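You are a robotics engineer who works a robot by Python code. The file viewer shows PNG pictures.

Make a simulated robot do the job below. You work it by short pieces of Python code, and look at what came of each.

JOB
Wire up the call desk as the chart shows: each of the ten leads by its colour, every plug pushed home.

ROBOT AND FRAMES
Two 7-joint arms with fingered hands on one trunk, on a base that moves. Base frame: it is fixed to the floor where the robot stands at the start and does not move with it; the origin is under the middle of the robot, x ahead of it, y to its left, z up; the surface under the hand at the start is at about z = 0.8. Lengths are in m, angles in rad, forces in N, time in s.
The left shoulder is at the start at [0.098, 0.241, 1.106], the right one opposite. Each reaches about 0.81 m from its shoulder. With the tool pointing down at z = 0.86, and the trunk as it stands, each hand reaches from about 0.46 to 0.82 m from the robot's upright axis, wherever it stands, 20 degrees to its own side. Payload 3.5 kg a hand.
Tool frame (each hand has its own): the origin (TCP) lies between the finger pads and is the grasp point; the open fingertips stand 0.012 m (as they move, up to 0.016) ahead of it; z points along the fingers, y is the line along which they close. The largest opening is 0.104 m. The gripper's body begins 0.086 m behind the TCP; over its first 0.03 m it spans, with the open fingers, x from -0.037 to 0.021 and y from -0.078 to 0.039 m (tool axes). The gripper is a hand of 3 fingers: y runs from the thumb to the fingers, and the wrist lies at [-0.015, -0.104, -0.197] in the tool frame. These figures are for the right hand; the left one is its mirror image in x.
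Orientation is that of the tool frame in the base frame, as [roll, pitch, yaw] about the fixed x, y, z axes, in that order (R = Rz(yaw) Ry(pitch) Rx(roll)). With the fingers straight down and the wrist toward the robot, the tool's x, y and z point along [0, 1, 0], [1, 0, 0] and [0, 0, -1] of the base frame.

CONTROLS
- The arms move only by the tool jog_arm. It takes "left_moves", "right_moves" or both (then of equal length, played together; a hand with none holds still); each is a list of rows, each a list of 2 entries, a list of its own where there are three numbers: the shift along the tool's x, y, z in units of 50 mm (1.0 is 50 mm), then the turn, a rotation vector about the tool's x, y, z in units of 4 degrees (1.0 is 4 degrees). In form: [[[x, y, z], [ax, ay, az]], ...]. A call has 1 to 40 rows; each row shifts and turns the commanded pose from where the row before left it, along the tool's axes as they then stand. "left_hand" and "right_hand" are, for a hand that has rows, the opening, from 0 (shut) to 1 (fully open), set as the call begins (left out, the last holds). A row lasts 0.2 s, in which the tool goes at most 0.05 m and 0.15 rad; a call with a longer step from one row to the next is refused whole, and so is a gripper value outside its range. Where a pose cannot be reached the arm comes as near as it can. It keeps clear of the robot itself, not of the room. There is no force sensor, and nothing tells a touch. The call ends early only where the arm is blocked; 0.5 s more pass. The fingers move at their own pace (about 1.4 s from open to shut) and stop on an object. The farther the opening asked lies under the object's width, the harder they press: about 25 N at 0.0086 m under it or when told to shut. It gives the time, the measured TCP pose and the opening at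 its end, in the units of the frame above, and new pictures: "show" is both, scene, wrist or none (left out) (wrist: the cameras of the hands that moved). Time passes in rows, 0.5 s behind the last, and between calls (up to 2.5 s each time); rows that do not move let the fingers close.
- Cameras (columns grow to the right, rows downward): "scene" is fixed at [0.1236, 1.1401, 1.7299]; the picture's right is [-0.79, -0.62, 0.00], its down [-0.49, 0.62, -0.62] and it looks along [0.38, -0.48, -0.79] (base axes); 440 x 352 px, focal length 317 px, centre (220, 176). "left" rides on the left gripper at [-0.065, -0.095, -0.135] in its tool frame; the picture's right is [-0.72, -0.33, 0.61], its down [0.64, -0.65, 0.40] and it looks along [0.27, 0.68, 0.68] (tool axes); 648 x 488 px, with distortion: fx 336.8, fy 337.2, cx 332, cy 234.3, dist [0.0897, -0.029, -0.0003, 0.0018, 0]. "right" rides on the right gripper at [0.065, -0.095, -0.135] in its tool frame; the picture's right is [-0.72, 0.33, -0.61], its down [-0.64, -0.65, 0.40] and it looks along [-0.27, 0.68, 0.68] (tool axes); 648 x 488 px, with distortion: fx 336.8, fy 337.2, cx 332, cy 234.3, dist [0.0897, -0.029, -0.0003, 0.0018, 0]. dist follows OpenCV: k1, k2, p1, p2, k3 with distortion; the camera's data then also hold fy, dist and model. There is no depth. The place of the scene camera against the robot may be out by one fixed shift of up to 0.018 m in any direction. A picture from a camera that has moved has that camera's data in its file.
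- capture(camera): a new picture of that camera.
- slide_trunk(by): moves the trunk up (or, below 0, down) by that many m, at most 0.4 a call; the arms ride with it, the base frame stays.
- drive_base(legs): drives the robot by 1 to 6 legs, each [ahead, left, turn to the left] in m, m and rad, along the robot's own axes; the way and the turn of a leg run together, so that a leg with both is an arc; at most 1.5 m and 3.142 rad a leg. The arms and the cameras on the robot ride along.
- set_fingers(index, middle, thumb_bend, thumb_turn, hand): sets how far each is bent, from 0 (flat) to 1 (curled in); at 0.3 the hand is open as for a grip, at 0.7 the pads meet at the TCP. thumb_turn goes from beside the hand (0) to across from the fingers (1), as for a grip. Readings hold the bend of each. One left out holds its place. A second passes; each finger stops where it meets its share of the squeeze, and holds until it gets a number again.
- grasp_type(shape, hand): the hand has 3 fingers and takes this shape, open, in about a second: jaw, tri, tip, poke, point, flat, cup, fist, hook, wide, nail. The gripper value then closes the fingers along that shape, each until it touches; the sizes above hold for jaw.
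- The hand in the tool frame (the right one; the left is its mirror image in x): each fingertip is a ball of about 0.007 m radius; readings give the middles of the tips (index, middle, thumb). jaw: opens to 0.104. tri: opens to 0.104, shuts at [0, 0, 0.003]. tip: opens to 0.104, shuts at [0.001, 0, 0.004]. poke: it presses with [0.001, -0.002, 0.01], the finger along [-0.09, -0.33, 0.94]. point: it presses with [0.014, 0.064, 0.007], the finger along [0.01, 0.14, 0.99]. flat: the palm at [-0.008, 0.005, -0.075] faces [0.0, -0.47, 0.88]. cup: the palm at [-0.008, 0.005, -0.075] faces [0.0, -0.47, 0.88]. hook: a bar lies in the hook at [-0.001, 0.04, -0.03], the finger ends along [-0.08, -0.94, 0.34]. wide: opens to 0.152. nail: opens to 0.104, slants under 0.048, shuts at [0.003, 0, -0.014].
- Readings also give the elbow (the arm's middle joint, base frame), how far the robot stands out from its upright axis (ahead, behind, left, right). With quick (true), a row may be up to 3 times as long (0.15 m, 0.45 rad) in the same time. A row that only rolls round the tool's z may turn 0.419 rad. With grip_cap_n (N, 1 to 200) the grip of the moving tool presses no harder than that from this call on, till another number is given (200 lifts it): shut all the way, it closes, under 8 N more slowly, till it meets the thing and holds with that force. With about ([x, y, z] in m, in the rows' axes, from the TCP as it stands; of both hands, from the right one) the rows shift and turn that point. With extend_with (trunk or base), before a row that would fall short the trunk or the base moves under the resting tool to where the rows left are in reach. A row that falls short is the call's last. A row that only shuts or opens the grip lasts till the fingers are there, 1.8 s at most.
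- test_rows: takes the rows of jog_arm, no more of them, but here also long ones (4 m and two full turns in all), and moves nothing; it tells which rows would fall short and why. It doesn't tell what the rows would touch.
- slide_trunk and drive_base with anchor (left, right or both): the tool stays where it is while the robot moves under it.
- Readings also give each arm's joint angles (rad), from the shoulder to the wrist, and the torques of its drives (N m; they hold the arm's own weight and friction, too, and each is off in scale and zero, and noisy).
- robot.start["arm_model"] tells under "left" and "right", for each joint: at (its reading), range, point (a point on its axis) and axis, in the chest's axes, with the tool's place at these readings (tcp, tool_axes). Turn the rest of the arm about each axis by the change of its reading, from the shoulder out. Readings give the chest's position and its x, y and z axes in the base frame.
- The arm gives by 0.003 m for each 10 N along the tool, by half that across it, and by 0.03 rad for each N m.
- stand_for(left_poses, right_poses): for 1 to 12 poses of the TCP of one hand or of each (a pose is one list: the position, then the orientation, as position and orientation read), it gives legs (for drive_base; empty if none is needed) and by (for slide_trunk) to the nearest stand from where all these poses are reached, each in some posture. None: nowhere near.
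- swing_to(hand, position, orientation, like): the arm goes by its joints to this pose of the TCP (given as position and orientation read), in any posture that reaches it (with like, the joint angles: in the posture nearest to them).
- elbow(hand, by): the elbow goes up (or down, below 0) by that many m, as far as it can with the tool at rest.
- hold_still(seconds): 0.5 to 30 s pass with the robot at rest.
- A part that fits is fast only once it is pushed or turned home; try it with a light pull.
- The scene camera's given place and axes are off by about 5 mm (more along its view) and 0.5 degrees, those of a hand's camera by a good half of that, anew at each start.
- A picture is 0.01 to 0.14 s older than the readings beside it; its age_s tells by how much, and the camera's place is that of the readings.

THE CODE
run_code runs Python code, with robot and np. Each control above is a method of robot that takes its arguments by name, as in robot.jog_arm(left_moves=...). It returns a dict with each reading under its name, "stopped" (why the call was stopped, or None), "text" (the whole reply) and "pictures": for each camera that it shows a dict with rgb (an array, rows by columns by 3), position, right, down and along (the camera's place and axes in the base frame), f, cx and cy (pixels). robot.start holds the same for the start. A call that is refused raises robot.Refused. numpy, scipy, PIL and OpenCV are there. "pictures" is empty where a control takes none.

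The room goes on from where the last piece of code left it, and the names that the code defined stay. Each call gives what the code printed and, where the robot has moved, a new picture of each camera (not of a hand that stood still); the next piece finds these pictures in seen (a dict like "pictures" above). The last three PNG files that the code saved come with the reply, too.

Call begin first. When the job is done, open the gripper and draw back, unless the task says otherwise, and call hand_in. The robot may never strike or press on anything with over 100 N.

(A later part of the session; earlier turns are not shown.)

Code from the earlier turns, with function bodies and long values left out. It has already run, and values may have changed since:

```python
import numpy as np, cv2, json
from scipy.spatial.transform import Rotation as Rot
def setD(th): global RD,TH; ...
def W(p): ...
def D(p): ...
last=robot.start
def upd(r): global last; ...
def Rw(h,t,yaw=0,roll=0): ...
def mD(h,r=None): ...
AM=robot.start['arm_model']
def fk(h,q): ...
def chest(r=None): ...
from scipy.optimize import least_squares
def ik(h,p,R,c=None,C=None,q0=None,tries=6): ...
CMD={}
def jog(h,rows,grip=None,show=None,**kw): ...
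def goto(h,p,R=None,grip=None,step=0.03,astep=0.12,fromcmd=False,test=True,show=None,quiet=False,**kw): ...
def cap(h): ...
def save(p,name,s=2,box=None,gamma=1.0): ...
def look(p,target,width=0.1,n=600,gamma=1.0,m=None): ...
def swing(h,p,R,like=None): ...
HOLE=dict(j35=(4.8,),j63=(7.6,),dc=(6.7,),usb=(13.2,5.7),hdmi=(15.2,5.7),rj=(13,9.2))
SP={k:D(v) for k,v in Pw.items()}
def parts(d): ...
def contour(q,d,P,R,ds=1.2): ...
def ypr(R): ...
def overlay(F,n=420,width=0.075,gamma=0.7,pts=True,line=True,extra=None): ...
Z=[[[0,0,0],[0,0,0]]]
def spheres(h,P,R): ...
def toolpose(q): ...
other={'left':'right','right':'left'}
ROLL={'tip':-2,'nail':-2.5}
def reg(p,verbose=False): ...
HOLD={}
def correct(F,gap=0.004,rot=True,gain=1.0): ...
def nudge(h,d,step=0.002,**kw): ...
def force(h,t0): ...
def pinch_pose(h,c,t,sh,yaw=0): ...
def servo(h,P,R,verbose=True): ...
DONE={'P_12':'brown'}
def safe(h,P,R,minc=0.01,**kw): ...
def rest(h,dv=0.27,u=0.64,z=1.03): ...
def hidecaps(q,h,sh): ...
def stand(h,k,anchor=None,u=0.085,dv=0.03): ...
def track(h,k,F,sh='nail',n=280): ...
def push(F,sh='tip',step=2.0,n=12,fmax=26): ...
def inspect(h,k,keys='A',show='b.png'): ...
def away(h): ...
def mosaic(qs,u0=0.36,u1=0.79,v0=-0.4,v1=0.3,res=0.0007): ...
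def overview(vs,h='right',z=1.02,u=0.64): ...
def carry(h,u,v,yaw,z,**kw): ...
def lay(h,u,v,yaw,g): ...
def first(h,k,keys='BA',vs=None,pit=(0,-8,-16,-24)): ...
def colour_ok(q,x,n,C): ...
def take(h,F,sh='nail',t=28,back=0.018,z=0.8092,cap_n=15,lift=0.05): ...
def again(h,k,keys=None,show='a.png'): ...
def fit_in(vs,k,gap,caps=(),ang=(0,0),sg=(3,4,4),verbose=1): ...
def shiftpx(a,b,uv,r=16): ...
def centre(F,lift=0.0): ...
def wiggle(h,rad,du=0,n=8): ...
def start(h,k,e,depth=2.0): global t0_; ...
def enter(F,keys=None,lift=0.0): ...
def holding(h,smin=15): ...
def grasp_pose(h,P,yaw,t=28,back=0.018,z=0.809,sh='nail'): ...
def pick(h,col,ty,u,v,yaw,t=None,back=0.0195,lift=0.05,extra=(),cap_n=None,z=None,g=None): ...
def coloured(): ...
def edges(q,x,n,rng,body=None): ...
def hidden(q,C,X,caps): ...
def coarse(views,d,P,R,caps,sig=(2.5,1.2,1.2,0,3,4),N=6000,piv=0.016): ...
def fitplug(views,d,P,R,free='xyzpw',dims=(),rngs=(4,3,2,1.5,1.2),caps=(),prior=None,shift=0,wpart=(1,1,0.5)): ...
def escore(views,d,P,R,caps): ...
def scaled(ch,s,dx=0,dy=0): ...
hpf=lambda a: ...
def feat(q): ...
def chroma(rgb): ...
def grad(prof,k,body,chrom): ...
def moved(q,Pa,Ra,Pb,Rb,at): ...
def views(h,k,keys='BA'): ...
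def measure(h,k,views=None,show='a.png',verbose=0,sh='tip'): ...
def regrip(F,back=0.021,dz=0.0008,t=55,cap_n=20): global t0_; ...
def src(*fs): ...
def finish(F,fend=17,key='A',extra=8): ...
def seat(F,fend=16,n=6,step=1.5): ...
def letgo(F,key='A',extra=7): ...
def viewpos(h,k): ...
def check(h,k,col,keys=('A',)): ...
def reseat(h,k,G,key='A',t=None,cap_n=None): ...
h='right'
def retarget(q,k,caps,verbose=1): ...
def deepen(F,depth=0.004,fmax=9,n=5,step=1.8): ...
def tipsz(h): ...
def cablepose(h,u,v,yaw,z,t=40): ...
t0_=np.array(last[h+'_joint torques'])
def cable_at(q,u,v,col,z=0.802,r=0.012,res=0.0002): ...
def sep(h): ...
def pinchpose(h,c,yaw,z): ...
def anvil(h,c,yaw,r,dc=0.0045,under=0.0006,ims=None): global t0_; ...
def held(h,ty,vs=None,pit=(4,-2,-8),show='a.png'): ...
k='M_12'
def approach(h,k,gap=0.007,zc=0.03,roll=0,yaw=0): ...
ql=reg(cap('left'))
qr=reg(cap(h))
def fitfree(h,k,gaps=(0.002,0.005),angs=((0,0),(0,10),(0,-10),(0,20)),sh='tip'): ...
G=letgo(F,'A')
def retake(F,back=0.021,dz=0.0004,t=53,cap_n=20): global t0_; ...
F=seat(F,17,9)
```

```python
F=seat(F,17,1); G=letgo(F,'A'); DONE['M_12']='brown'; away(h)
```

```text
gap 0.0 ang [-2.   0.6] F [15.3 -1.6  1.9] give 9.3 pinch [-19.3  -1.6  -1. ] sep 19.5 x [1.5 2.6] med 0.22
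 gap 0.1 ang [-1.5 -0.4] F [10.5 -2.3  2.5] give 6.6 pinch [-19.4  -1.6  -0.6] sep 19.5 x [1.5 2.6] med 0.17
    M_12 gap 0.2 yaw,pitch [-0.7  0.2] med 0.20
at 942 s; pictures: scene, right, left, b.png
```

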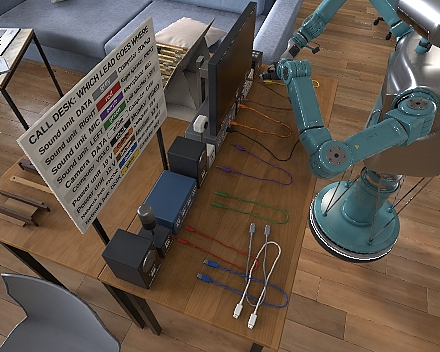

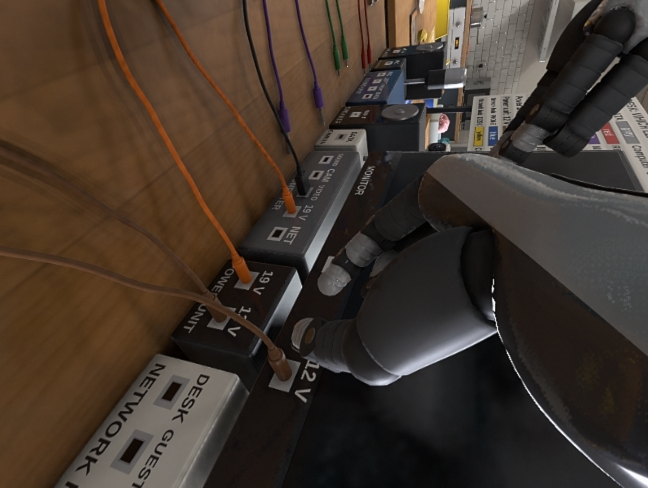

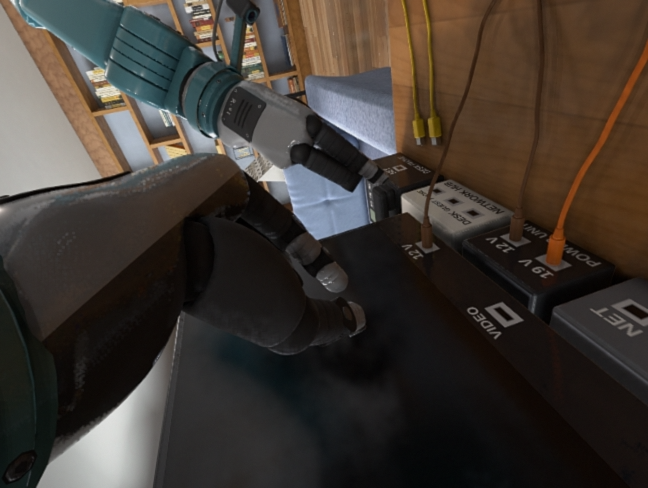

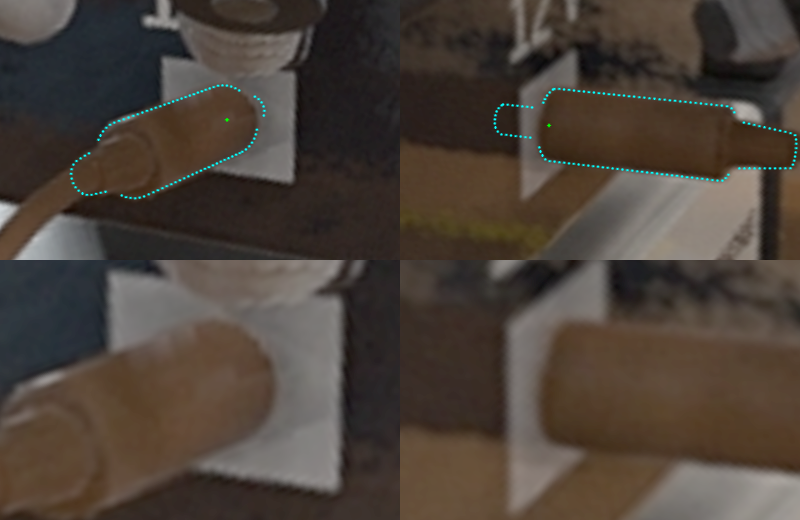

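```python
k='C_NET'; rest('left',0.3,0.64,1.06)
safe(h,[0.64,-0.26,0.95],Rw(h,40,5))
F=pick(h,'yellow','rj',0.717,-0.269,13,t=47,lift=0.04)
carry(h,0.63,-0.22,5,0.90); carry(h,0.62,-0.08,0,0.92); carry(h,0.66,0.03,0,0.90); print(holding(h))
stand(h,k,'right'); approach(h,k,zc=0.03)
F=first(h,k,['B','A2'],pit=(4,-2,-8))
```

```text
rj [ 0.716  -0.2696  0.8061] [12.  0.  0.] [0.05 0.04 0.15] 0.14
tips z [0.8079 0.8085]
sep closed 23.2 lifted 23.0 [  0.6  10.3   4.5  -0.5 -12.6   3.1]
Traceback (most recent call last):
  File "code144", line 4, in <module>
    carry(h,0.63,-0.22,5,0.90); carry(h,0.62,-0.08,0,0.92); carry(h,0.66,0.03,0,0.90); print(holding(h))
                                                            ~~~~~^^^^^^^^^^^^^^^^^^^^
  File "code68", line 11, in carry
    G=GR[h]; P,R=grasp_pose(h,[u,v,0],yaw,t=G['t'],back=G['back'],z=z,sh=G['sh']); kw.setdefault('step',0.02); kw.setdefault('astep',0.08); safe(h,P,R,**kw)
                                                                                                                                            ~~~~^^^^^^^^^^^^
  File "code58", line 10, in safe
    kw.setdefault('quiet',True); return goto(h,P,R,**kw)
                                        ~~~~^^^^^^^^^^^^
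  File "code6", line 8, in goto
    if 'every row is in reach' not in t['text']: raise RuntimeError('TEST: '+t['text'][:600])
                                                 ^^^^^^^^^^^^^^^^^^^^^^^^^^^^^^^^^^^^^^^^^^^^
RuntimeError: TEST: right hand would fall short: row 3 (row 3: joint 3, 5 at its end (1 is at the shoulder); short by 0.01 m and 0.035 rad; another posture of the arm reaches the last pose; with extend_with the robot looks for a place from which the rows are in reach)
right fingertips at the last pose, as now bent (base frame): [[0.595, 0.238, 0.898], [0.563, 0.211, 0.947], [0.604, 0.216, 0.899]]
at 958 s; pictures: scene, right, left, c.png
```

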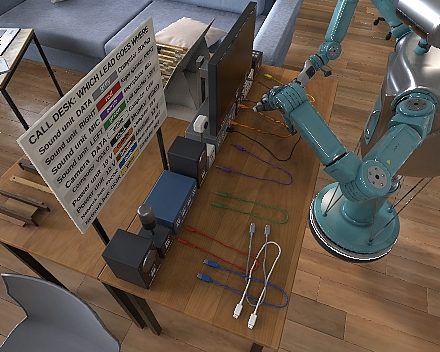

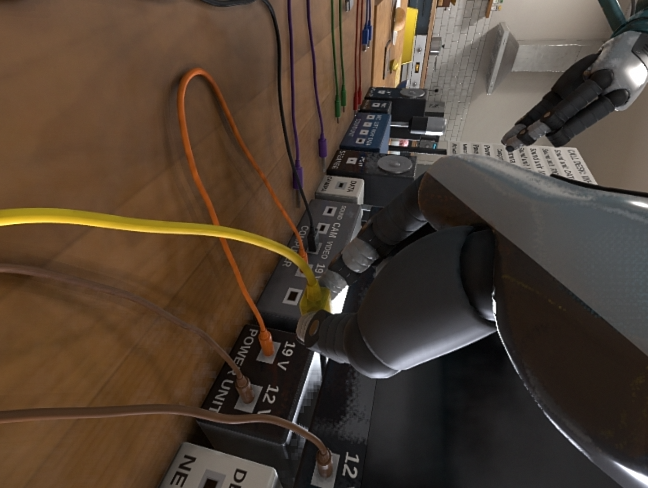

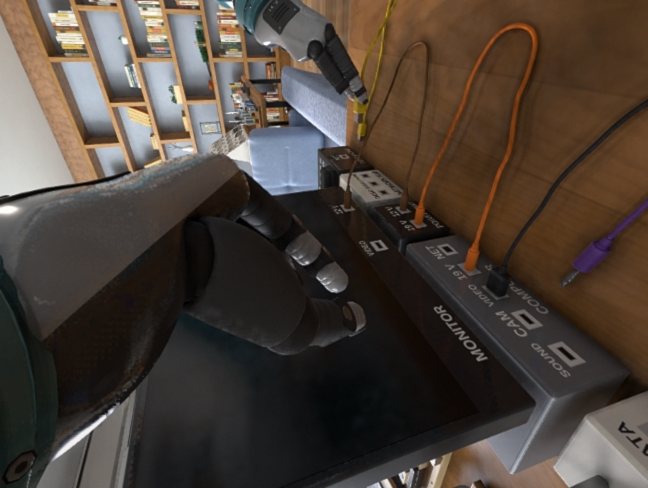

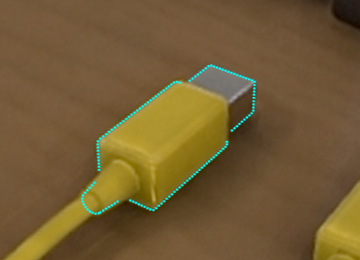

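```python
print(D(np.array(last['right_elbow'])),D(np.array(last['left_elbow'])),last['left_joint angles'],last['trunk travel left (down, up)'],last['chest position'])
P,R=mD(h); rg=np.array(AM[h]['range'])
for i in range(8):
    o=ik(h,W(P),RD@R,tries=1); print(round(o[0],4),o[1].round(2),round(o[2]*1000,2))
```

```text
[ 0.4216 -0.3585  1.2845] [0.301  0.4489 1.0914] [1.475, 1.267, -0.831, 1.801, 2.023, -1.141, -1.517] [-0.205, 0.549] [0.1799, -0.0146, 1.1101]
14.6036 [ 1.68 -0.4   2.57  0.03  1.62  1.14  0.87] 149.51
0.0037 [ 1.23  0.03 -1.13  1.72 -2.37  0.98  2.4 ] 0.03
0.0037 [ 1.23  0.03 -1.13  1.72 -2.37  0.98  2.4 ] 0.03
27.8273 [ 1.28 -0.4   2.57  0.03 -0.96 -0.92  3.  ] 192.1
0.0006 [ 1.47  0.11 -1.38  1.72  0.83 -0.79 -0.5 ] 0.01
11.4206 [ 0.95  0.08 -1.43  1.84  2.86  0.77  3.  ] 75.73
8.6869 [-1.15  2.57  1.24  2.13 -2.56  0.29 -3.  ] 133.72
0.0006 [ 1.47  0.11 -1.38  1.72  0.83 -0.79 -0.5 ] 0.01
at 958 s; pictures: none, as the robot has not moved
```

```python
r=upd(robot.elbow(hand='right',by=-0.2)); print(r['stopped'],r['right_joint angles'],D(np.array(r['right_elbow'])),mD(h)[0],holding(h)); print(r['text'][:400])
```

```text
None [2.519, 0.197, -2.559, 2.213, 2.868, 0.609, -1.545] [ 0.4216 -0.3585  1.2845] [ 0.6004 -0.0787  0.9222] True
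clock: 958.0
left_position: [0.5396, 0.4147, 1.0611]
left_orientation: [3.137, -0.791, 0.137]
left_gripper_width: 0.0092
left_shape: tip
left_bend: [0.65, 0.93, 0.67, 1.0]
left_fingertips: [[-0.0006, 0.0123, 0.0037], [0.0089, -0.0043, -0.0464], [0.0002, -0.0121, 0.0026]]
left_joint angles: [1.475, 1.267, -0.831, 1.801, 2.023, -1.141, -1.518]
left_joint torques: [10.24, 4.1, 7.62, -0.53, 0.42, 0.66
at 958 s; pictures: scene
```

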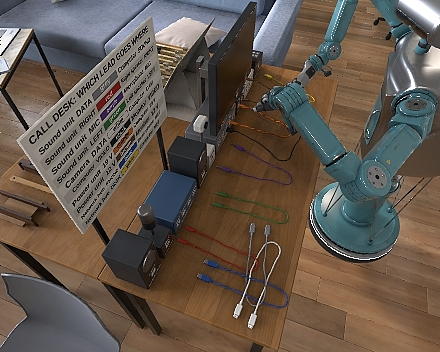

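```python
print(r['text'][-900:])
def swingpath(h,q0,q1,n=10):
    c,C=chest(); out=[]
    for s in np.linspace(0,1,n+1):
        pp,RR,_=fk(h,np.array(q0)*(1-s)+np.array(q1)*s); Pd=D(c+C@pp); Rd=RD.T@C@RR; cs,rs=spheres(h,Pd,Rd); out.append(np.r_[Pd,Rd[:,2],(cs[:,0]+rs).max(),(cs[:,2]-rs).min()])
    return np.array(out).round(3)
print(swingpath(h,last['right_joint angles'],[1.47,0.11,-1.38,1.72,0.83,-0.79,-0.5]))
```

```text
1, 1.801, 2.023, -1.141, -1.518]
left_joint torques: [10.24, 4.1, 7.62, -0.53, 0.42, 0.66, -0.01]
left_elbow: [0.1467, 0.5202, 1.0914]
right_position: [0.5952, 0.1116, 0.9222]
right_orientation: [3.031, 0.823, -2.864]
right_gripper_width: 0.0118
right_shape: tip
right_bend: [0.66, 1.0, 0.65, 1.0]
right_fingertips: [[0.0006, 0.0103, 0.0045], [-0.0085, -0.0017, -0.0587], [-0.001, -0.0122, 0.003]]
right_joint angles: [2.519, 0.197, -2.559, 2.213, 2.868, 0.609, -1.545]
right_joint torques: [10.9, 0.95, 2.74, -2.14, -0.32, 0.68, 0.26]
right_elbow: [0.5121, -0.2099, 1.2845]
right hand out of reach, approached as far as the arm can: row 1
trunk travel left (down, up): [-0.205, 0.549]
robot x, y, heading: [0.1025, -0.0437, 0.307]
stands out: [0.571, 0.24, 0.591, 0.352]
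chest position: [0.1799, -0.0145, 1.1101]
chest axes: [[0.93, 0.2964, -0.2176], [-0.3037, 0.9528, 0.0], [0.2073, 0.0661, 0.976]]
[[ 0.547 -0.26   0.923  0.72  -0.149 -0.678  0.565  0.905]
 [ 0.523 -0.189  0.912  0.679  0.067 -0.731  0.541  0.894]
 [ 0.495 -0.133  0.907  0.608  0.235 -0.758  0.513  0.889]
 [ 0.47  -0.091  0.905  0.538  0.35  -0.767  0.488  0.887]
 [ 0.455 -0.062  0.906  0.491  0.417 -0.765  0.473  0.888]
 [ 0.451 -0.043  0.908  0.478  0.446 -0.756  0.472  0.89 ]
 [ 0.461 -0.031  0.911  0.503  0.442 -0.742  0.482  0.893]
 [ 0.484 -0.026  0.915  0.558  0.407 -0.724  0.503  0.897]
 [ 0.517 -0.031  0.92   0.628  0.336 -0.702  0.535  0.902]
 [ 0.558 -0.048  0.924  0.694  0.226 -0.684  0.576  0.906]
 [ 0.6   -0.079  0.924  0.733  0.08  -0.676  0.618  0.906]]
at 958 s; pictures: none, as the robot has not moved
```

```python
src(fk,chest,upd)
c,C=chest()
for hh in ('left','right'):
    pp,RR,X=fk(hh,np.array(last[hh+'_joint angles'])); print(hh,c+C@pp,last[hh+'_position'],last[hh+'_elbow']); print(X if not isinstance(X,list) else [c+C@np.array(x) if np.shape(x)==(3,) else x for x in X])
```

```text
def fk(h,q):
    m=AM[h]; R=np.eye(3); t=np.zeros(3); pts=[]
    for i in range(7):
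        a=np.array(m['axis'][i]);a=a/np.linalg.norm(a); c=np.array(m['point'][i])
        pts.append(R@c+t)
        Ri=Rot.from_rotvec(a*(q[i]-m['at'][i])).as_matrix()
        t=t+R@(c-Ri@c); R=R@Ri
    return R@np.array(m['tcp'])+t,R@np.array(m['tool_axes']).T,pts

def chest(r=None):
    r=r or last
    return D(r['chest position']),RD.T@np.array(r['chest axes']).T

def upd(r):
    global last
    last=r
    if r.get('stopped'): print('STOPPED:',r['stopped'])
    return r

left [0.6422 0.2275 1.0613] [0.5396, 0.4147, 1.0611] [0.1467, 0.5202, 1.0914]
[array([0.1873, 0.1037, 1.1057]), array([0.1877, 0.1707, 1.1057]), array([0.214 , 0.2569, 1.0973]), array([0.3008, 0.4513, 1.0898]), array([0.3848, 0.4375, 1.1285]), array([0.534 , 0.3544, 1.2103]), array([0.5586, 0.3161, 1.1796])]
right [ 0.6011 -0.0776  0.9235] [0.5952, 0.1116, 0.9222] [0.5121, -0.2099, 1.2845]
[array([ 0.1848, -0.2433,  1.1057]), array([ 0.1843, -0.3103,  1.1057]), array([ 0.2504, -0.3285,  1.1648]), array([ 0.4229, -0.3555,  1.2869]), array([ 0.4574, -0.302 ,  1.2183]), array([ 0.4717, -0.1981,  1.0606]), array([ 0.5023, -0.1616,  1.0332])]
at 958 s; pictures: none, as the robot has not moved
```

```python
def swingpath(h,q0,q1,n=10):
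    c,C=chest(); out=[]
    for s in np.linspace(0,1,n+1):
        pp,RR,_=fk(h,np.array(q0)*(1-s)+np.array(q1)*s); Pd=c+C@pp; Rd=C@RR; cs,rs=spheres(h,Pd,Rd); out.append(np.r_[Pd,Rd[:,2],(cs[:,0]+rs).max(),(cs[:,2]-rs).min()])
    return np.array(out).round(3)
P,R=mD(h); sols=[]
for i in range(10):
    o=ik(h,P,R,tries=1)
    if o[2]<0.001: sols.append(o); print(round(o[0],4),o[1].round(2))
qb_=min(sols,key=lambda o:o[0])[1]
print(swingpath(h,last['right_joint angles'],qb_))
```

```text
0.0163 [-1.06  2.57  1.08  2.22 -2.81  0.63 -2.58]
0.005 [ 0.83  0.32 -0.69  2.22 -2.53  1.31  2.38]
0.0011 [ 1.27  0.61 -1.19  2.22  0.65 -1.   -0.31]
0.0011 [ 1.27  0.61 -1.19  2.22  0.65 -1.   -0.31]
0.0011 [ 1.27  0.61 -1.19  2.22  0.65 -1.   -0.31]
0.0011 [ 1.27  0.61 -1.19  2.22  0.65 -1.   -0.31]
0.0011 [ 1.27  0.61 -1.19  2.22  0.65 -1.   -0.31]
0.0011 [ 1.38  0.64 -1.31  2.22  0.63 -0.94 -0.21]
0.005 [ 0.84  0.32 -0.7   2.22 -2.53  1.31  2.38]
0.0163 [-1.06  2.57  1.08  2.22 -2.81  0.63 -2.58]
[[ 0.601 -0.078  0.923  0.731  0.082 -0.678  0.619  0.905]
 [ 0.534 -0.02   0.909  0.569  0.302 -0.764  0.552  0.891]
 [ 0.473  0.015  0.909  0.402  0.451 -0.797  0.506  0.891]
 [ 0.427  0.032  0.914  0.272  0.536 -0.799  0.498  0.896]
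 [ 0.401  0.038  0.919  0.204  0.576 -0.791  0.494  0.901]
 [ 0.396  0.038  0.922  0.204  0.587 -0.783  0.493  0.904]
 [ 0.411  0.035  0.922  0.268  0.573 -0.774  0.496  0.904]
 [ 0.444  0.026  0.921  0.381  0.527 -0.76   0.501  0.903]
 [ 0.492  0.008  0.921  0.517  0.435 -0.737  0.513  0.903]
 [ 0.546 -0.026  0.921  0.646  0.286 -0.708  0.564  0.903]
 [ 0.6   -0.079  0.922  0.732  0.083 -0.676  0.618  0.904]]
at 958 s; pictures: none, as the robot has not moved
```

```python
def ik_near(h,P,R,q0,w=0.05):
    c,C=chest(); rg=np.array(AM[h]['range'])
    def f(q):
        pp,RR,_=fk(h,q); return np.r_[(c+C@pp-P)*30,Rot.from_matrix(R.T@C@RR).as_rotvec()*10,w*(q-q0)]
    o=least_squares(f,np.clip(q0,rg[:,0]+1e-3,rg[:,1]-1e-3),bounds=(rg[:,0],rg[:,1])); return o.x,np.linalg.norm(o.fun[:3])/30
q0=np.array(last['right_joint angles'])
for s in (0,0.3,0.5,0.7):
    qf=q0+[0,0,0,0,-np.pi,-2*q0[5],np.pi]; q1,e=ik_near(h,P,R,qf*(1-s)+qb_*s); sp=swingpath(h,q0,q1); print(q1.round(2),round(e,4),np.linalg.norm(sp[:,:3]-P,axis=1).max()); print(sp[[2,5,8]])
```

```text
[ 2.51  0.2  -2.56  2.22 -0.28 -0.62  1.59] 0.0 0.13241843746743112
[[ 0.524 -0.051  0.9    0.475  0.255 -0.843  0.542  0.882]
 [ 0.491 -0.111  0.855  0.342 -0.021 -0.94   0.526  0.837]
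 [ 0.567 -0.131  0.869  0.591 -0.151 -0.792  0.585  0.851]]
[ 2.29  0.45 -2.3   2.22  0.09 -0.58  0.98] 0.0 0.13038841905269902
[[ 0.526 -0.04   0.909  0.495  0.302 -0.815  0.544  0.891]
 [ 0.48  -0.07   0.873  0.333  0.182 -0.925  0.524  0.855]
 [ 0.543 -0.095  0.873  0.547  0.022 -0.837  0.561  0.855]]
[ 2.06  0.59 -2.04  2.22  0.35 -0.64  0.53] 0.0 0.14356450515170807
[[ 0.521 -0.03   0.911  0.491  0.335 -0.804  0.539  0.893]
 [ 0.467 -0.041  0.885  0.319  0.307 -0.897  0.52   0.867]
 [ 0.528 -0.067  0.881  0.53   0.146 -0.835  0.546  0.863]]
[ 1.74  0.66 -1.69  2.22  0.54 -0.77  0.12] 0.0 0.17427346605527747
[[ 0.506 -0.013  0.91   0.464  0.381 -0.8    0.524  0.892]
 [ 0.443 -0.008  0.898  0.282  0.43  -0.858  0.512  0.88 ]
 [ 0.512 -0.036  0.894  0.519  0.272 -0.81   0.53   0.876]]
at 958 s; pictures: none, as the robot has not moved
```

```python
q1,e=ik_near(h,P,R,qf*0.45+qb_*0.55); swing(h,P,R,like=q1); print(holding(h))
r=upd(robot.elbow(hand='right',by=-0.15)); CMD.pop(h,None); print(r['right_joint angles'],D(np.array(r['right_elbow'])),mD(h)[0],sep(h))
```

```text
Traceback (most recent call last):
  File "code152", line 1, in <module>
    q1,e=ik_near(h,P,R,qf*0.45+qb_*0.55); swing(h,P,R,like=q1); print(holding(h))
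                                          ~~~~~^^^^^^^^^^^^^^^
  File "code14", line 5, in swing
    r=upd(robot.swing_to(**a)); CMD[h]=(np.array(p,float),R); print(h,mD(h)[0],r[h+'_joint angles']); return r
          ~~~~~~~~~~~~~~^^^^^
Refused: it found no way there; nothing moved
at 958 s; pictures: scene
```

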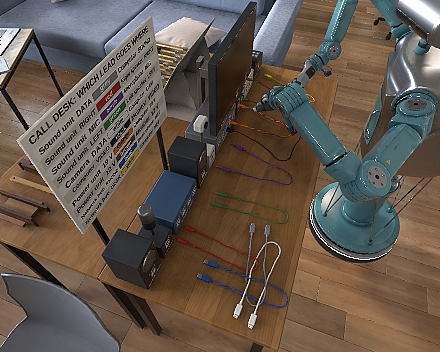

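```python
c,C=chest()
def fkD(h,q):
    c,C=chest(); pp,RR,_=fk(h,np.array(q)); return c+C@pp,C@RR
def f_(q):
    Pp,Rp=fkD(h,q); return np.r_[(Pp-[0.60,-0.12,0.94])*30,Rot.from_matrix(R.T@Rp).as_rotvec()*0.5,(q[5]-0.15)*10,0.3*(q-q0)]
rg=np.array(AM[h]['range']); o=least_squares(f_,np.clip(q0,rg[:,0]+0.11,rg[:,1]-0.11),bounds=(rg[:,0]+0.1,rg[:,1]-0.1)); qa_=o.x; Pa,Ra=fkD(h,qa_); print(qa_.round(2),Pa,Ra[:,2],np.degrees(Rot.from_matrix(Ra@R.T).as_rotvec()))
qf=qa_+[0,0,0,0,-np.pi,-2*qa_[5],np.pi]; q1,e=ik_near(h,Pa,Ra,qf); print(q1.round(2),e); print(swingpath(h,q0,qa_,4)); print(swingpath(h,qa_,q1,4)); print(swingpath(h,q0,q1,6))
```

```text
[ 2.47  0.56 -2.47  2.15  2.76  0.15 -1.66] [ 0.6001 -0.1198  0.9401] [ 0.6128  0.1853 -0.7681] [1.7772 8.1909 6.8257]
[ 2.47  0.56 -2.47  2.15 -0.38 -0.15  1.48] 1.3823505236359658e-08
[[ 0.601 -0.078  0.923  0.731  0.082 -0.678  0.619  0.905]
 [ 0.601 -0.085  0.927  0.698  0.107 -0.708  0.619  0.909]
 [ 0.601 -0.095  0.931  0.668  0.133 -0.732  0.619  0.913]
 [ 0.601 -0.106  0.936  0.639  0.16  -0.752  0.619  0.918]
 [ 0.6   -0.12   0.94   0.613  0.185 -0.768  0.618  0.922]]
[[ 0.6   -0.12   0.94   0.613  0.185 -0.768  0.618  0.922]
 [ 0.577 -0.112  0.935  0.541  0.239 -0.806  0.595  0.917]
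 [ 0.572 -0.123  0.923  0.514  0.186 -0.837  0.59   0.905]
 [ 0.586 -0.131  0.923  0.557  0.135 -0.819  0.604  0.905]
 [ 0.6   -0.12   0.94   0.613  0.185 -0.768  0.618  0.922]]
[[ 0.601 -0.078  0.923  0.731  0.082 -0.678  0.619  0.905]
 [ 0.558 -0.044  0.934  0.58   0.322 -0.748  0.576  0.916]
 [ 0.52  -0.046  0.928  0.42   0.388 -0.821  0.539  0.91 ]
 [ 0.508 -0.07   0.915  0.35   0.319 -0.881  0.545  0.897]
 [ 0.526 -0.099  0.906  0.391  0.213 -0.896  0.551  0.888]
 [ 0.563 -0.117  0.913  0.498  0.153 -0.854  0.581  0.895]
 [ 0.6   -0.12   0.94   0.613  0.185 -0.768  0.618  0.922]]
at 958 s; pictures: none, as the robot has not moved
```

```python
safe(h,Pa,Ra,step=0.01,astep=0.04); q0=np.array(last['right_joint angles']); print(q0)
qf=q0+[0,0,0,0,-np.pi,-2*q0[5],np.pi]; q1,e=ik_near(h,Pa,Ra,qf); sp=swingpath(h,q0,q1); print(q1.round(2),np.linalg.norm(sp[:,:3]-Pa,axis=1).max(),sp[:,-2].max(),sp[:,-1].min())
swing(h,Pa,Ra,like=q1); print(sep(h))
r=upd(robot.elbow(hand='right',by=-0.2)); CMD.pop(h,None); print(r['right_joint angles'],D(np.array(r['right_elbow'])),mD(h)[0],sep(h))
```

```text
[ 2.529  0.499 -2.515  2.166  2.67   0.19  -1.496]
[ 2.49  0.55 -2.49  2.15 -0.51 -0.16  1.63] 0.039808952036625364 0.618 0.9
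Traceback (most recent call last):
  File "code154", line 3, in <module>
    swing(h,Pa,Ra,like=q1); print(sep(h))
    ~~~~~^^^^^^^^^^^^^^^^^
  File "code14", line 5, in swing
    r=upd(robot.swing_to(**a)); CMD[h]=(np.array(p,float),R); print(h,mD(h)[0],r[h+'_joint angles']); return r
          ~~~~~~~~~~~~~~^^^^^
Refused: it found no way there; nothing moved
at 960 s; pictures: scene, right
```

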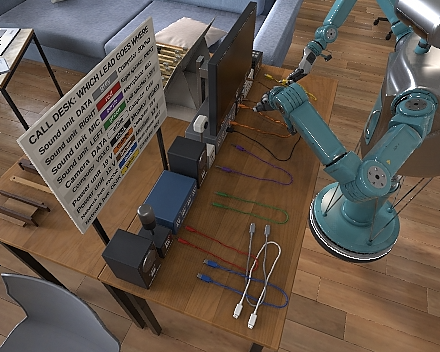

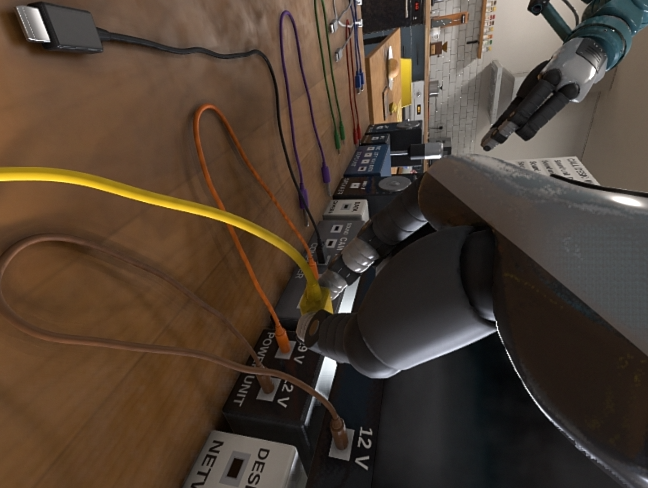

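```python
ok=False
for Pt,Rt in ((Pa,Ra),(np.array([0.62,-0.10,0.95]),Rw(h,40,5)@Rot.from_euler('x',ROLL['tip'],degrees=True).as_matrix()),(np.array([0.60,-0.14,0.97]),Ra)):
    for s in (0.0,0.3,0.6,0.85):
        q1,e=ik_near(h,Pt,Rt,qf*(1-s)+qb_*s); sp=swingpath(h,q0,q1); dev=np.linalg.norm(sp[:,:3]-Pt,axis=1).max()
        print(s,q1.round(2),round(dev,3),sp[:,-2].max(),sp[:,-1].min(),end=' ')
        if dev>0.19 or sp[:,-2].max()>0.68 or sp[:,-1].min()<0.86: print('skip'); continue
        try: swing(h,Pt,Rt,like=q1); ok=True; break
        except robot.Refused as e_: print(e_)
    if ok: break
print(ok,sep(h))
```

```text
0.0 [ 2.49  0.55 -2.49  2.15 -0.51 -0.16  1.63] 0.04 0.618 0.9 it found no way there; nothing moved
0.3 [ 2.43  0.61 -2.41  2.15 -0.03 -0.14  1.1 ] 0.038 0.618 0.907 it found no way there; nothing moved
0.6 [ 2.36  0.67 -2.31  2.15  0.52 -0.16  0.51] 0.038 0.618 0.912 it found no way there; nothing moved
0.85 [ 1.55  0.83 -1.36  2.15  1.18 -0.72 -0.52] 0.116 0.618 0.918 it found no way there; nothing moved
0.0 [ 2.58  0.34 -2.53  2.08 -0.4  -0.18  1.68] 0.055 0.638 0.904 it found no way there; nothing moved
0.3 [ 2.52  0.41 -2.45  2.08  0.08 -0.17  1.15] 0.051 0.638 0.91 it found no way there; nothing moved
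0.6 [ 2.42  0.5  -2.32  2.08  0.68 -0.22  0.47] 0.049 0.638 0.915 it found no way there; nothing moved
0.85 [ 1.61  0.7  -1.36  2.08  1.11 -0.86 -0.44] 0.124 0.638 0.915 it found no way there; nothing moved
0.0 [ 2.58  0.64 -2.49  2.16 -0.5  -0.05  1.62] 0.044 0.618 0.924 it found no way there; nothing moved
0.3 [ 2.56  0.65 -2.47  2.16 -0.03 -0.04  1.14] 0.042 0.618 0.924 it found no way there; nothing moved
0.6 [ 1.93  0.91 -1.69  2.16  1.36 -0.54 -0.52] 0.089 0.618 0.924 it found no way there; nothing moved
0.85 [ 1.54  0.88 -1.24  2.16  1.32 -0.79 -0.61] 0.133 0.618 0.922 right [ 0.6    -0.1398  0.9703] [1.536, 0.876, -1.225, 2.157, 1.323, -0.799, -0.613]
True 23.469554746522142
at 963 s; pictures: scene, right
```

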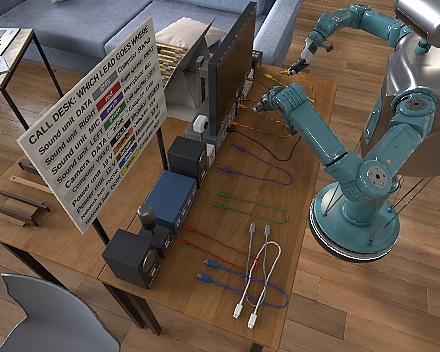

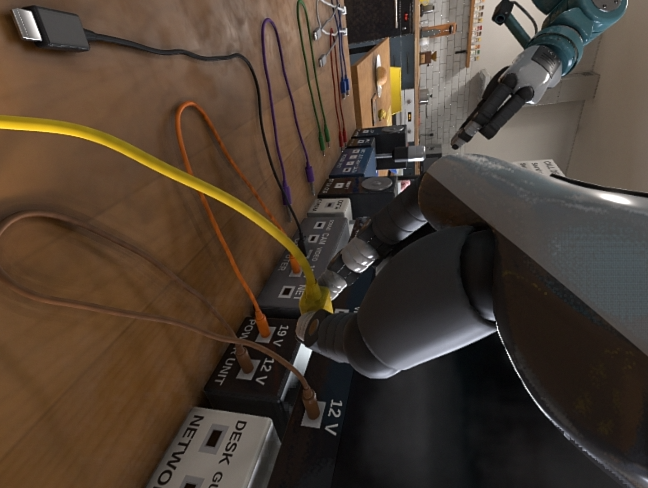

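```python
carry(h,0.63,-0.07,0,0.93); carry(h,0.67,0.02,0,0.90); print(holding(h),last['right_joint angles'])
stand(h,k,'right'); approach(h,k,zc=0.03); print(last['right_joint angles'])
F=first(h,k,['B','A2'],pit=(4,-2,-8))
```

```text
True [1.398, 0.269, -1.353, 1.82, 0.564, -0.941, -0.234]
base [0.0857 0.0846 0.0033]
[1.377, 0.552, -1.393, 1.613, 0.911, -0.536, -0.651]
hand shift between views [-0.08 -0.05  0.02]
scores [(88, -5), (90, -5), (92, -5)]
tip [0.7658 0.0557 0.8418] ypr [ 4.  -5.7 -1.4] sd [0.06 0.1  0.06 0.41 0.16 0.24] pinch in plug [-19.   -1.8   2.7] med 0.16
==> tip - socket (mm) [-8.7   2.39  2.13] n [6, 6, 6]
at 978 s; pictures: scene, right, left, a.png
```

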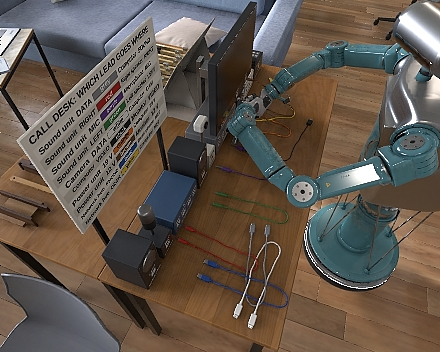

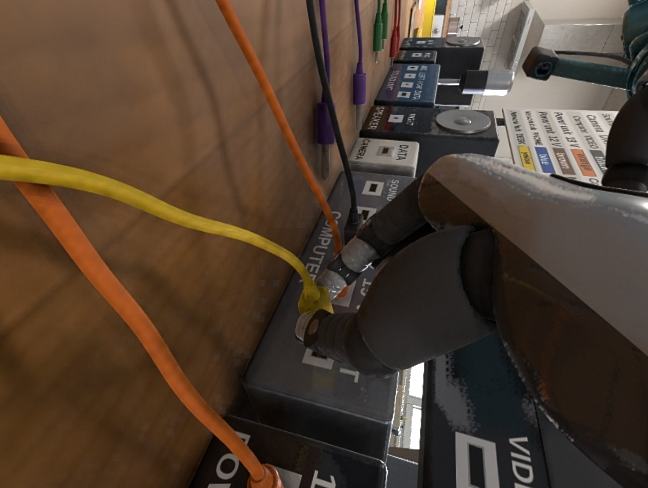

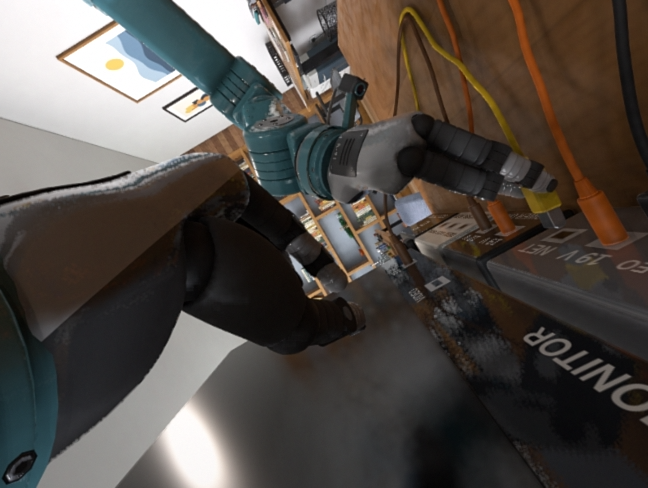

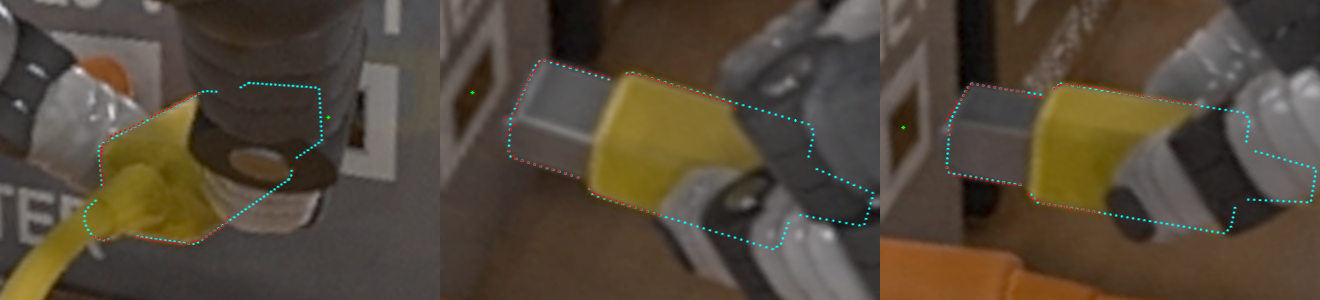

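```python
F=enter(F,['B','A2'],lift=0.0001)
if F['in']:
    jog(h,Z,0.0,grip_cap_n=200); F=push(F)
else: save(F['im'],'a.png',1)
```

```text
hand shift between views [ 0.05 -0.23  0.17]
tip [0.7701 0.0528 0.8399] ypr [ 0.7 -2.  -0.9] sd [0.07 0.07 0.06 0.43 0.16 0.24] pinch in plug [-19.   -1.7   2.6] med 0.16
==> tip - socket (mm) [-4.46 -0.56  0.29] n [6, 5, 5]
  bias spread [-0.3 -0.1 -0.3  0.   0.1  0.1  0.5 -0. ]
 gap 11.6 ang [ 1.7 -0.6] F [2.  0.  0.1] give 1.5 pinch [-18.1  -1.3   2.5] sep 23.8 x [ 0.8 -0.2] med 0.21
 gap 11.4 ang [ 3.4 -1.1] F [ 0.3 -0.9  0.5] give 1.2 pinch [-17.6  -0.6   2.3] sep 23.2 x [ 0.5 -0.2] med 0.20
 gap 11.4 ang [ 3.4 -0.4] F [ 0.1 -1.2  1.3] give 1.3 pinch [-17.5  -0.8   2.3] sep 24.3 x [0.5 0.4] med 0.20
NOT IN
at 990 s; pictures: scene, right, b.png, a.png
```

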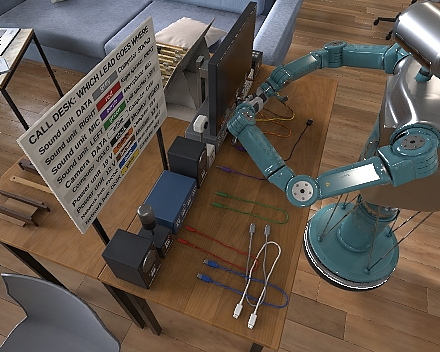

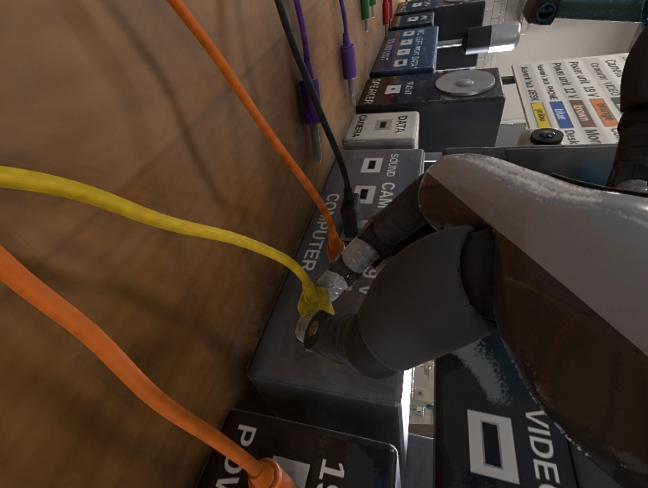

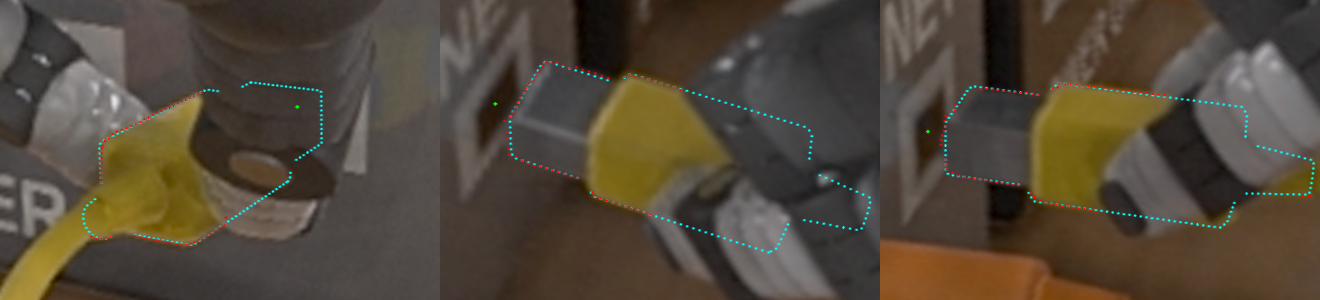

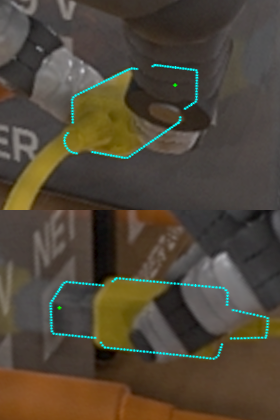

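```python
def diag(F,keys):
    h,k=F['h'],F['k']; P,R=toolpose(F['views'][0]); HOLD[h]=(R.T@(F['P']-P),R.T@F['R'])
    G=again(h,k,keys,show='b.png'); save(np.hstack([look(q,SP[k]-[0.002,0,0],0.03,500,0.55)['rgb'] for q in G['views'][1:]]),'a.png',1); return G
G=diag(F,['B','A2']); print(HOLE)
```

```text
hand shift between views [-0.02 -0.11  0.07]
tip [0.7753 0.0539 0.8401] ypr [ 4.  -0.6 -0.3] sd [0.07 0.09 0.06 0.48 0.17 0.28] pinch in plug [-17.8  -0.6   2.2] med 0.16
==> tip - socket (mm) [0.74 0.61 0.44] n [8, 5, 5]
{'j35': (4.8,), 'j63': (7.6,), 'dc': (6.7,), 'usb': (13.2, 5.7), 'hdmi': (15.2, 5.7), 'rj': (13, 9.2), 'dc12': (6.7,), 'dc19': (6.7,)}
at 994 s; pictures: scene, b.png, a.png
```

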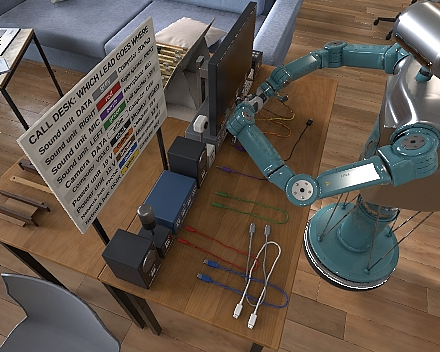

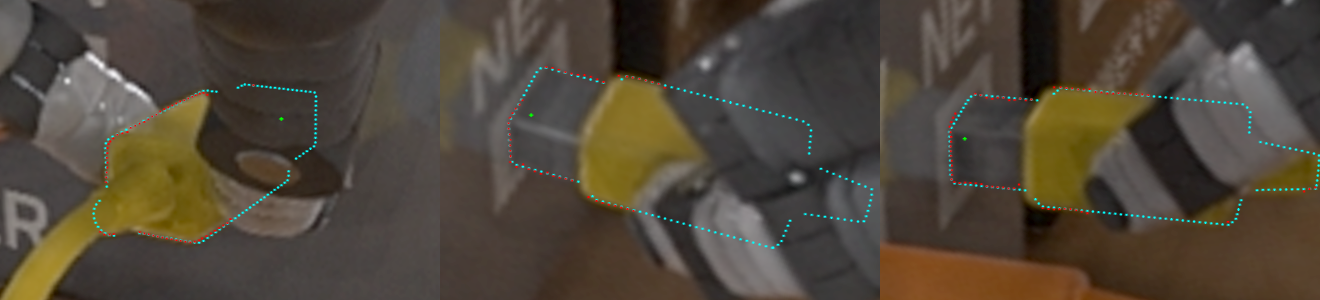

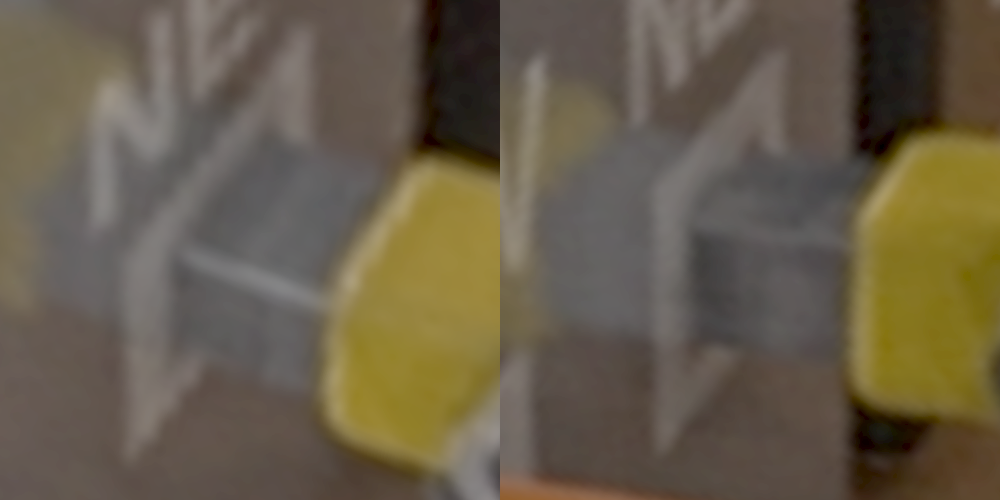

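```python
correct(G,0.0045); F=again(h,k,['B','A2'],show='b.png')
if abs(ypr(F['R'])).max()>1.5: correct(F,0.0045); F=again(h,k,['B','A2'],show='b.png')
F=start(h,k,centre(F,-0.0001),depth=2.5)
if F['in']:
    jog(h,Z,0.0,grip_cap_n=200); F=push(F)
else: save(F['im'],'a.png',1)
```

```text
hand shift between views [-0.03 -0.39  0.29]
tip [0.7724 0.0526 0.8406] ypr [-1.  -1.8 -0.2] sd [0.07 0.09 0.06 0.44 0.15 0.26] pinch in plug [-19.   -0.9   2.4] med 0.15
==> tip - socket (mm) [-2.16 -0.75  0.93] n [8, 5, 5]
hand shift between views [-0.25 -0.65  0.25]
tip [0.7701 0.0544 0.8397] ypr [0.5 0.1 0.9] sd [0.07 0.13 0.09 0.41 0.18 0.3 ] pinch in plug [-20.   -1.8   1.8] med 0.19
==> tip - socket (mm) [-4.43  1.11  0.03] n [7, 5, 5]
  bias spread [-0.2 -0.   0.4  0.  -0.1  0.  -0.1 -0. ]
 gap 12.0 ang [-2.6  0.1] F [ 3.1 -0.4 -0.1] give 2.3 pinch [-18.5  -2.8   1.2] sep 23.0 x [ 1.2 -0.3] med 0.23
 gap 12.3 ang [-4.1 -0.9] F [ 1.9 -1.4  1.1] give 2.2 pinch [-18.6  -2.9   2. ] sep 23.0 x [ 2.  -0.3] med 0.16
 gap 12.2 ang [-4.  -0.6] F [ 2.5 -1.8  1. ] give 2.3 pinch [-18.6  -2.7   1.7] sep 22.9 x [2.  0.9] med 0.15
NOT IN
at 1009 s; pictures: scene, right, b.png, a.png
```

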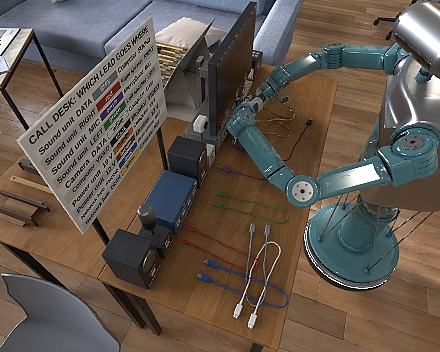

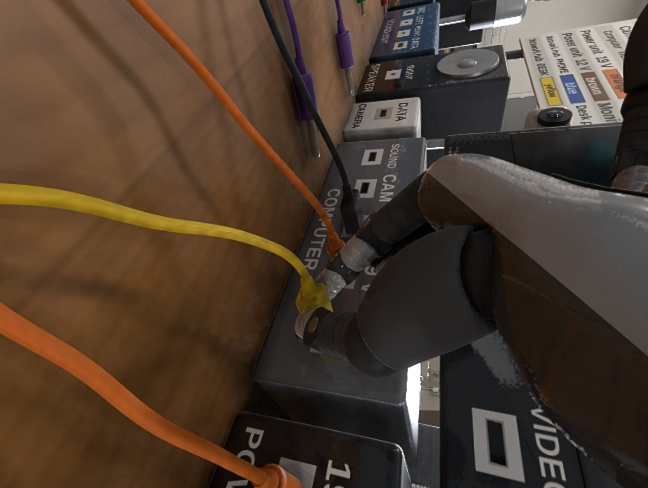

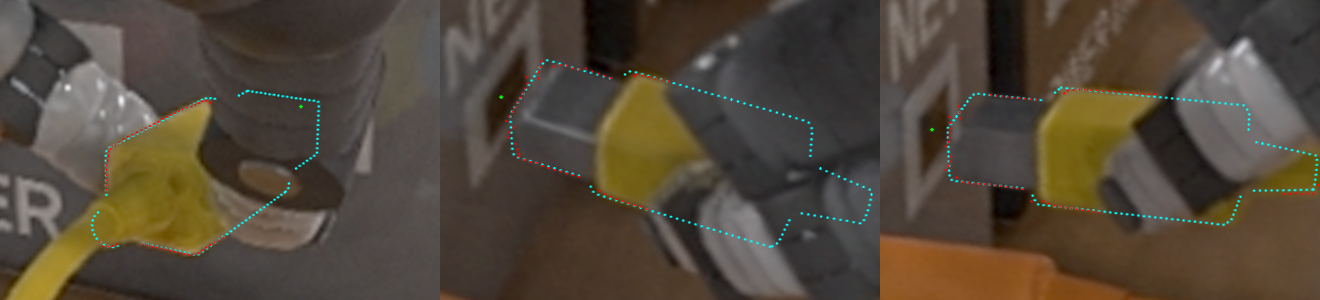

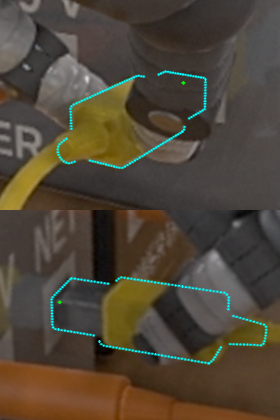

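```python
G=diag(F,['B','A2'])
for q in G['views']: print(q['names'],q['n'],(q['d']*1000).round(1))
G=measure(h,k,G['views'],verbose=1,show='b.png'); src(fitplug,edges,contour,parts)
```

```text
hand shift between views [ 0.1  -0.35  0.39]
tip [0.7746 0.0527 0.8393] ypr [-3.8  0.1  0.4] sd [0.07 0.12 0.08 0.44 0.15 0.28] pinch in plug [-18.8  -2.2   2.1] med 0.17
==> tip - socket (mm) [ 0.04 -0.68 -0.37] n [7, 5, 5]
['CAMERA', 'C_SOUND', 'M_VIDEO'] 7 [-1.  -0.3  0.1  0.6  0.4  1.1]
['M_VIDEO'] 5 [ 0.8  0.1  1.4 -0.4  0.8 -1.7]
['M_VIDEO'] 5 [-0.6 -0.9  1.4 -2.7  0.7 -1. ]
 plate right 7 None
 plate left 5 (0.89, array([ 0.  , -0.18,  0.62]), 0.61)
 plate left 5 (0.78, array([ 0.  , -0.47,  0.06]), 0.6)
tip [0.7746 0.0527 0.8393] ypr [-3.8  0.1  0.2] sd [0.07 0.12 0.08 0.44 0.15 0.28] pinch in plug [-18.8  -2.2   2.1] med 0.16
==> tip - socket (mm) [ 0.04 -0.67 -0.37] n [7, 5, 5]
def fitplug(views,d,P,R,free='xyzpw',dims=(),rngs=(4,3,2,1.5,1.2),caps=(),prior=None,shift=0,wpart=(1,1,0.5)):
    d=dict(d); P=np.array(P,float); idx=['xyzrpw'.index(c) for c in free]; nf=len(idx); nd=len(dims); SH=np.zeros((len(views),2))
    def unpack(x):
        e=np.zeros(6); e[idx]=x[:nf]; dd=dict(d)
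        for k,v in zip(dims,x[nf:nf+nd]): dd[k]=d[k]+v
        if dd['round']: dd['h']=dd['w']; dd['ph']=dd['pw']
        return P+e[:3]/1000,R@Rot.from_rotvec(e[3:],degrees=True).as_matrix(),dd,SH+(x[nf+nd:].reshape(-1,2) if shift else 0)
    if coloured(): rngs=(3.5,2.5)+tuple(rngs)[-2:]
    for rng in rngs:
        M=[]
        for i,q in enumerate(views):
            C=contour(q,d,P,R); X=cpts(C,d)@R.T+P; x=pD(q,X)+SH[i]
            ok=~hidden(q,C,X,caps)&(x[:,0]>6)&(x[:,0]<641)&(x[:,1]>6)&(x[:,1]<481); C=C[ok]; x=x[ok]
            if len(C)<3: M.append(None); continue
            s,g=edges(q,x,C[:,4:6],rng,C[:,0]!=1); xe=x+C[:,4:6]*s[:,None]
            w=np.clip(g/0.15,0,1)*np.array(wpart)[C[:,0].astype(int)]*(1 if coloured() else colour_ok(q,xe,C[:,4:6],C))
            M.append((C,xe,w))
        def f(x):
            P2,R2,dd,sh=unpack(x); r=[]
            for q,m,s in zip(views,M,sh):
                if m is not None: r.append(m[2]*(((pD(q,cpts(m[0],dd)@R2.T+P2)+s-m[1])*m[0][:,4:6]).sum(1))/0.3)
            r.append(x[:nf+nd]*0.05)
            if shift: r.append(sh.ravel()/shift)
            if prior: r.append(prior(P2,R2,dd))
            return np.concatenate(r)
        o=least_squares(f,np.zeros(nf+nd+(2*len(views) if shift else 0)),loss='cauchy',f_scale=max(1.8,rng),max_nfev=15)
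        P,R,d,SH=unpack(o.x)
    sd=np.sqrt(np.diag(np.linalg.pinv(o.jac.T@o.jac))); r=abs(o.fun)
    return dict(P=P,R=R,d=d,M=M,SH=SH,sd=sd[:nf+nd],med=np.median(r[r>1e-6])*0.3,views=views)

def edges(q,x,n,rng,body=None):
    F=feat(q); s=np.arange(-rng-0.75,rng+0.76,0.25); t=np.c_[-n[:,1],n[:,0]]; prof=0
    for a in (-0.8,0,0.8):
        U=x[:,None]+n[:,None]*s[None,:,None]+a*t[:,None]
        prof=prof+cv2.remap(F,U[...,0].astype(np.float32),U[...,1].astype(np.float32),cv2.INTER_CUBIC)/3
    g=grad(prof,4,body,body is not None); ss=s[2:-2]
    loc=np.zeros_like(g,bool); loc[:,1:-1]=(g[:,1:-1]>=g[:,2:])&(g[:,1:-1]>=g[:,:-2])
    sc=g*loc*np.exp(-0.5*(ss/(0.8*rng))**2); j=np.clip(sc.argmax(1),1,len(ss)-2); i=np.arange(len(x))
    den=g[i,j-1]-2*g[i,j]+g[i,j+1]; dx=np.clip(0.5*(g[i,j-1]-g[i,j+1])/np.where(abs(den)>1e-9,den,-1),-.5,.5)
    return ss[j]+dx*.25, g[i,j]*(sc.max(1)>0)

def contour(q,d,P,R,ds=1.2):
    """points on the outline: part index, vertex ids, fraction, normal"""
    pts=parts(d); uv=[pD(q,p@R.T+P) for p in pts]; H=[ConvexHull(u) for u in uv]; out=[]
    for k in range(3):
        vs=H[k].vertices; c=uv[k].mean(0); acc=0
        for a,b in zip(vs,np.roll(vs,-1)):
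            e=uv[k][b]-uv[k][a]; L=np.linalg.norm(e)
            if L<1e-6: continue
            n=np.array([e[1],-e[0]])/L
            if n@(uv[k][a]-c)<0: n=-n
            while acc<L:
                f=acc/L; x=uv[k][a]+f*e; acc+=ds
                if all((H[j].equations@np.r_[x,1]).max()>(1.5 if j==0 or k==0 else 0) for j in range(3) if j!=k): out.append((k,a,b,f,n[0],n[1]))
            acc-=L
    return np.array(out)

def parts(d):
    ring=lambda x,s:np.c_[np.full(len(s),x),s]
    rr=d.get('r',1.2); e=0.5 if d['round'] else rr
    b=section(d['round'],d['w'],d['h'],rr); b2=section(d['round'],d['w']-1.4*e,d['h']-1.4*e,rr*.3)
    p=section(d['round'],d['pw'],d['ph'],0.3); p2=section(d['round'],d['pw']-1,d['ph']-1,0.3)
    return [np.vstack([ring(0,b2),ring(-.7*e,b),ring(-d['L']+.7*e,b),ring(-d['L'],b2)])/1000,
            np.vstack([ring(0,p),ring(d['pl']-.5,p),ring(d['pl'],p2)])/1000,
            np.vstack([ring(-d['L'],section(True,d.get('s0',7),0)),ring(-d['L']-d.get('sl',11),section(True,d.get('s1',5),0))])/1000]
at 1012 s; pictures: scene, a.png, b.png
```

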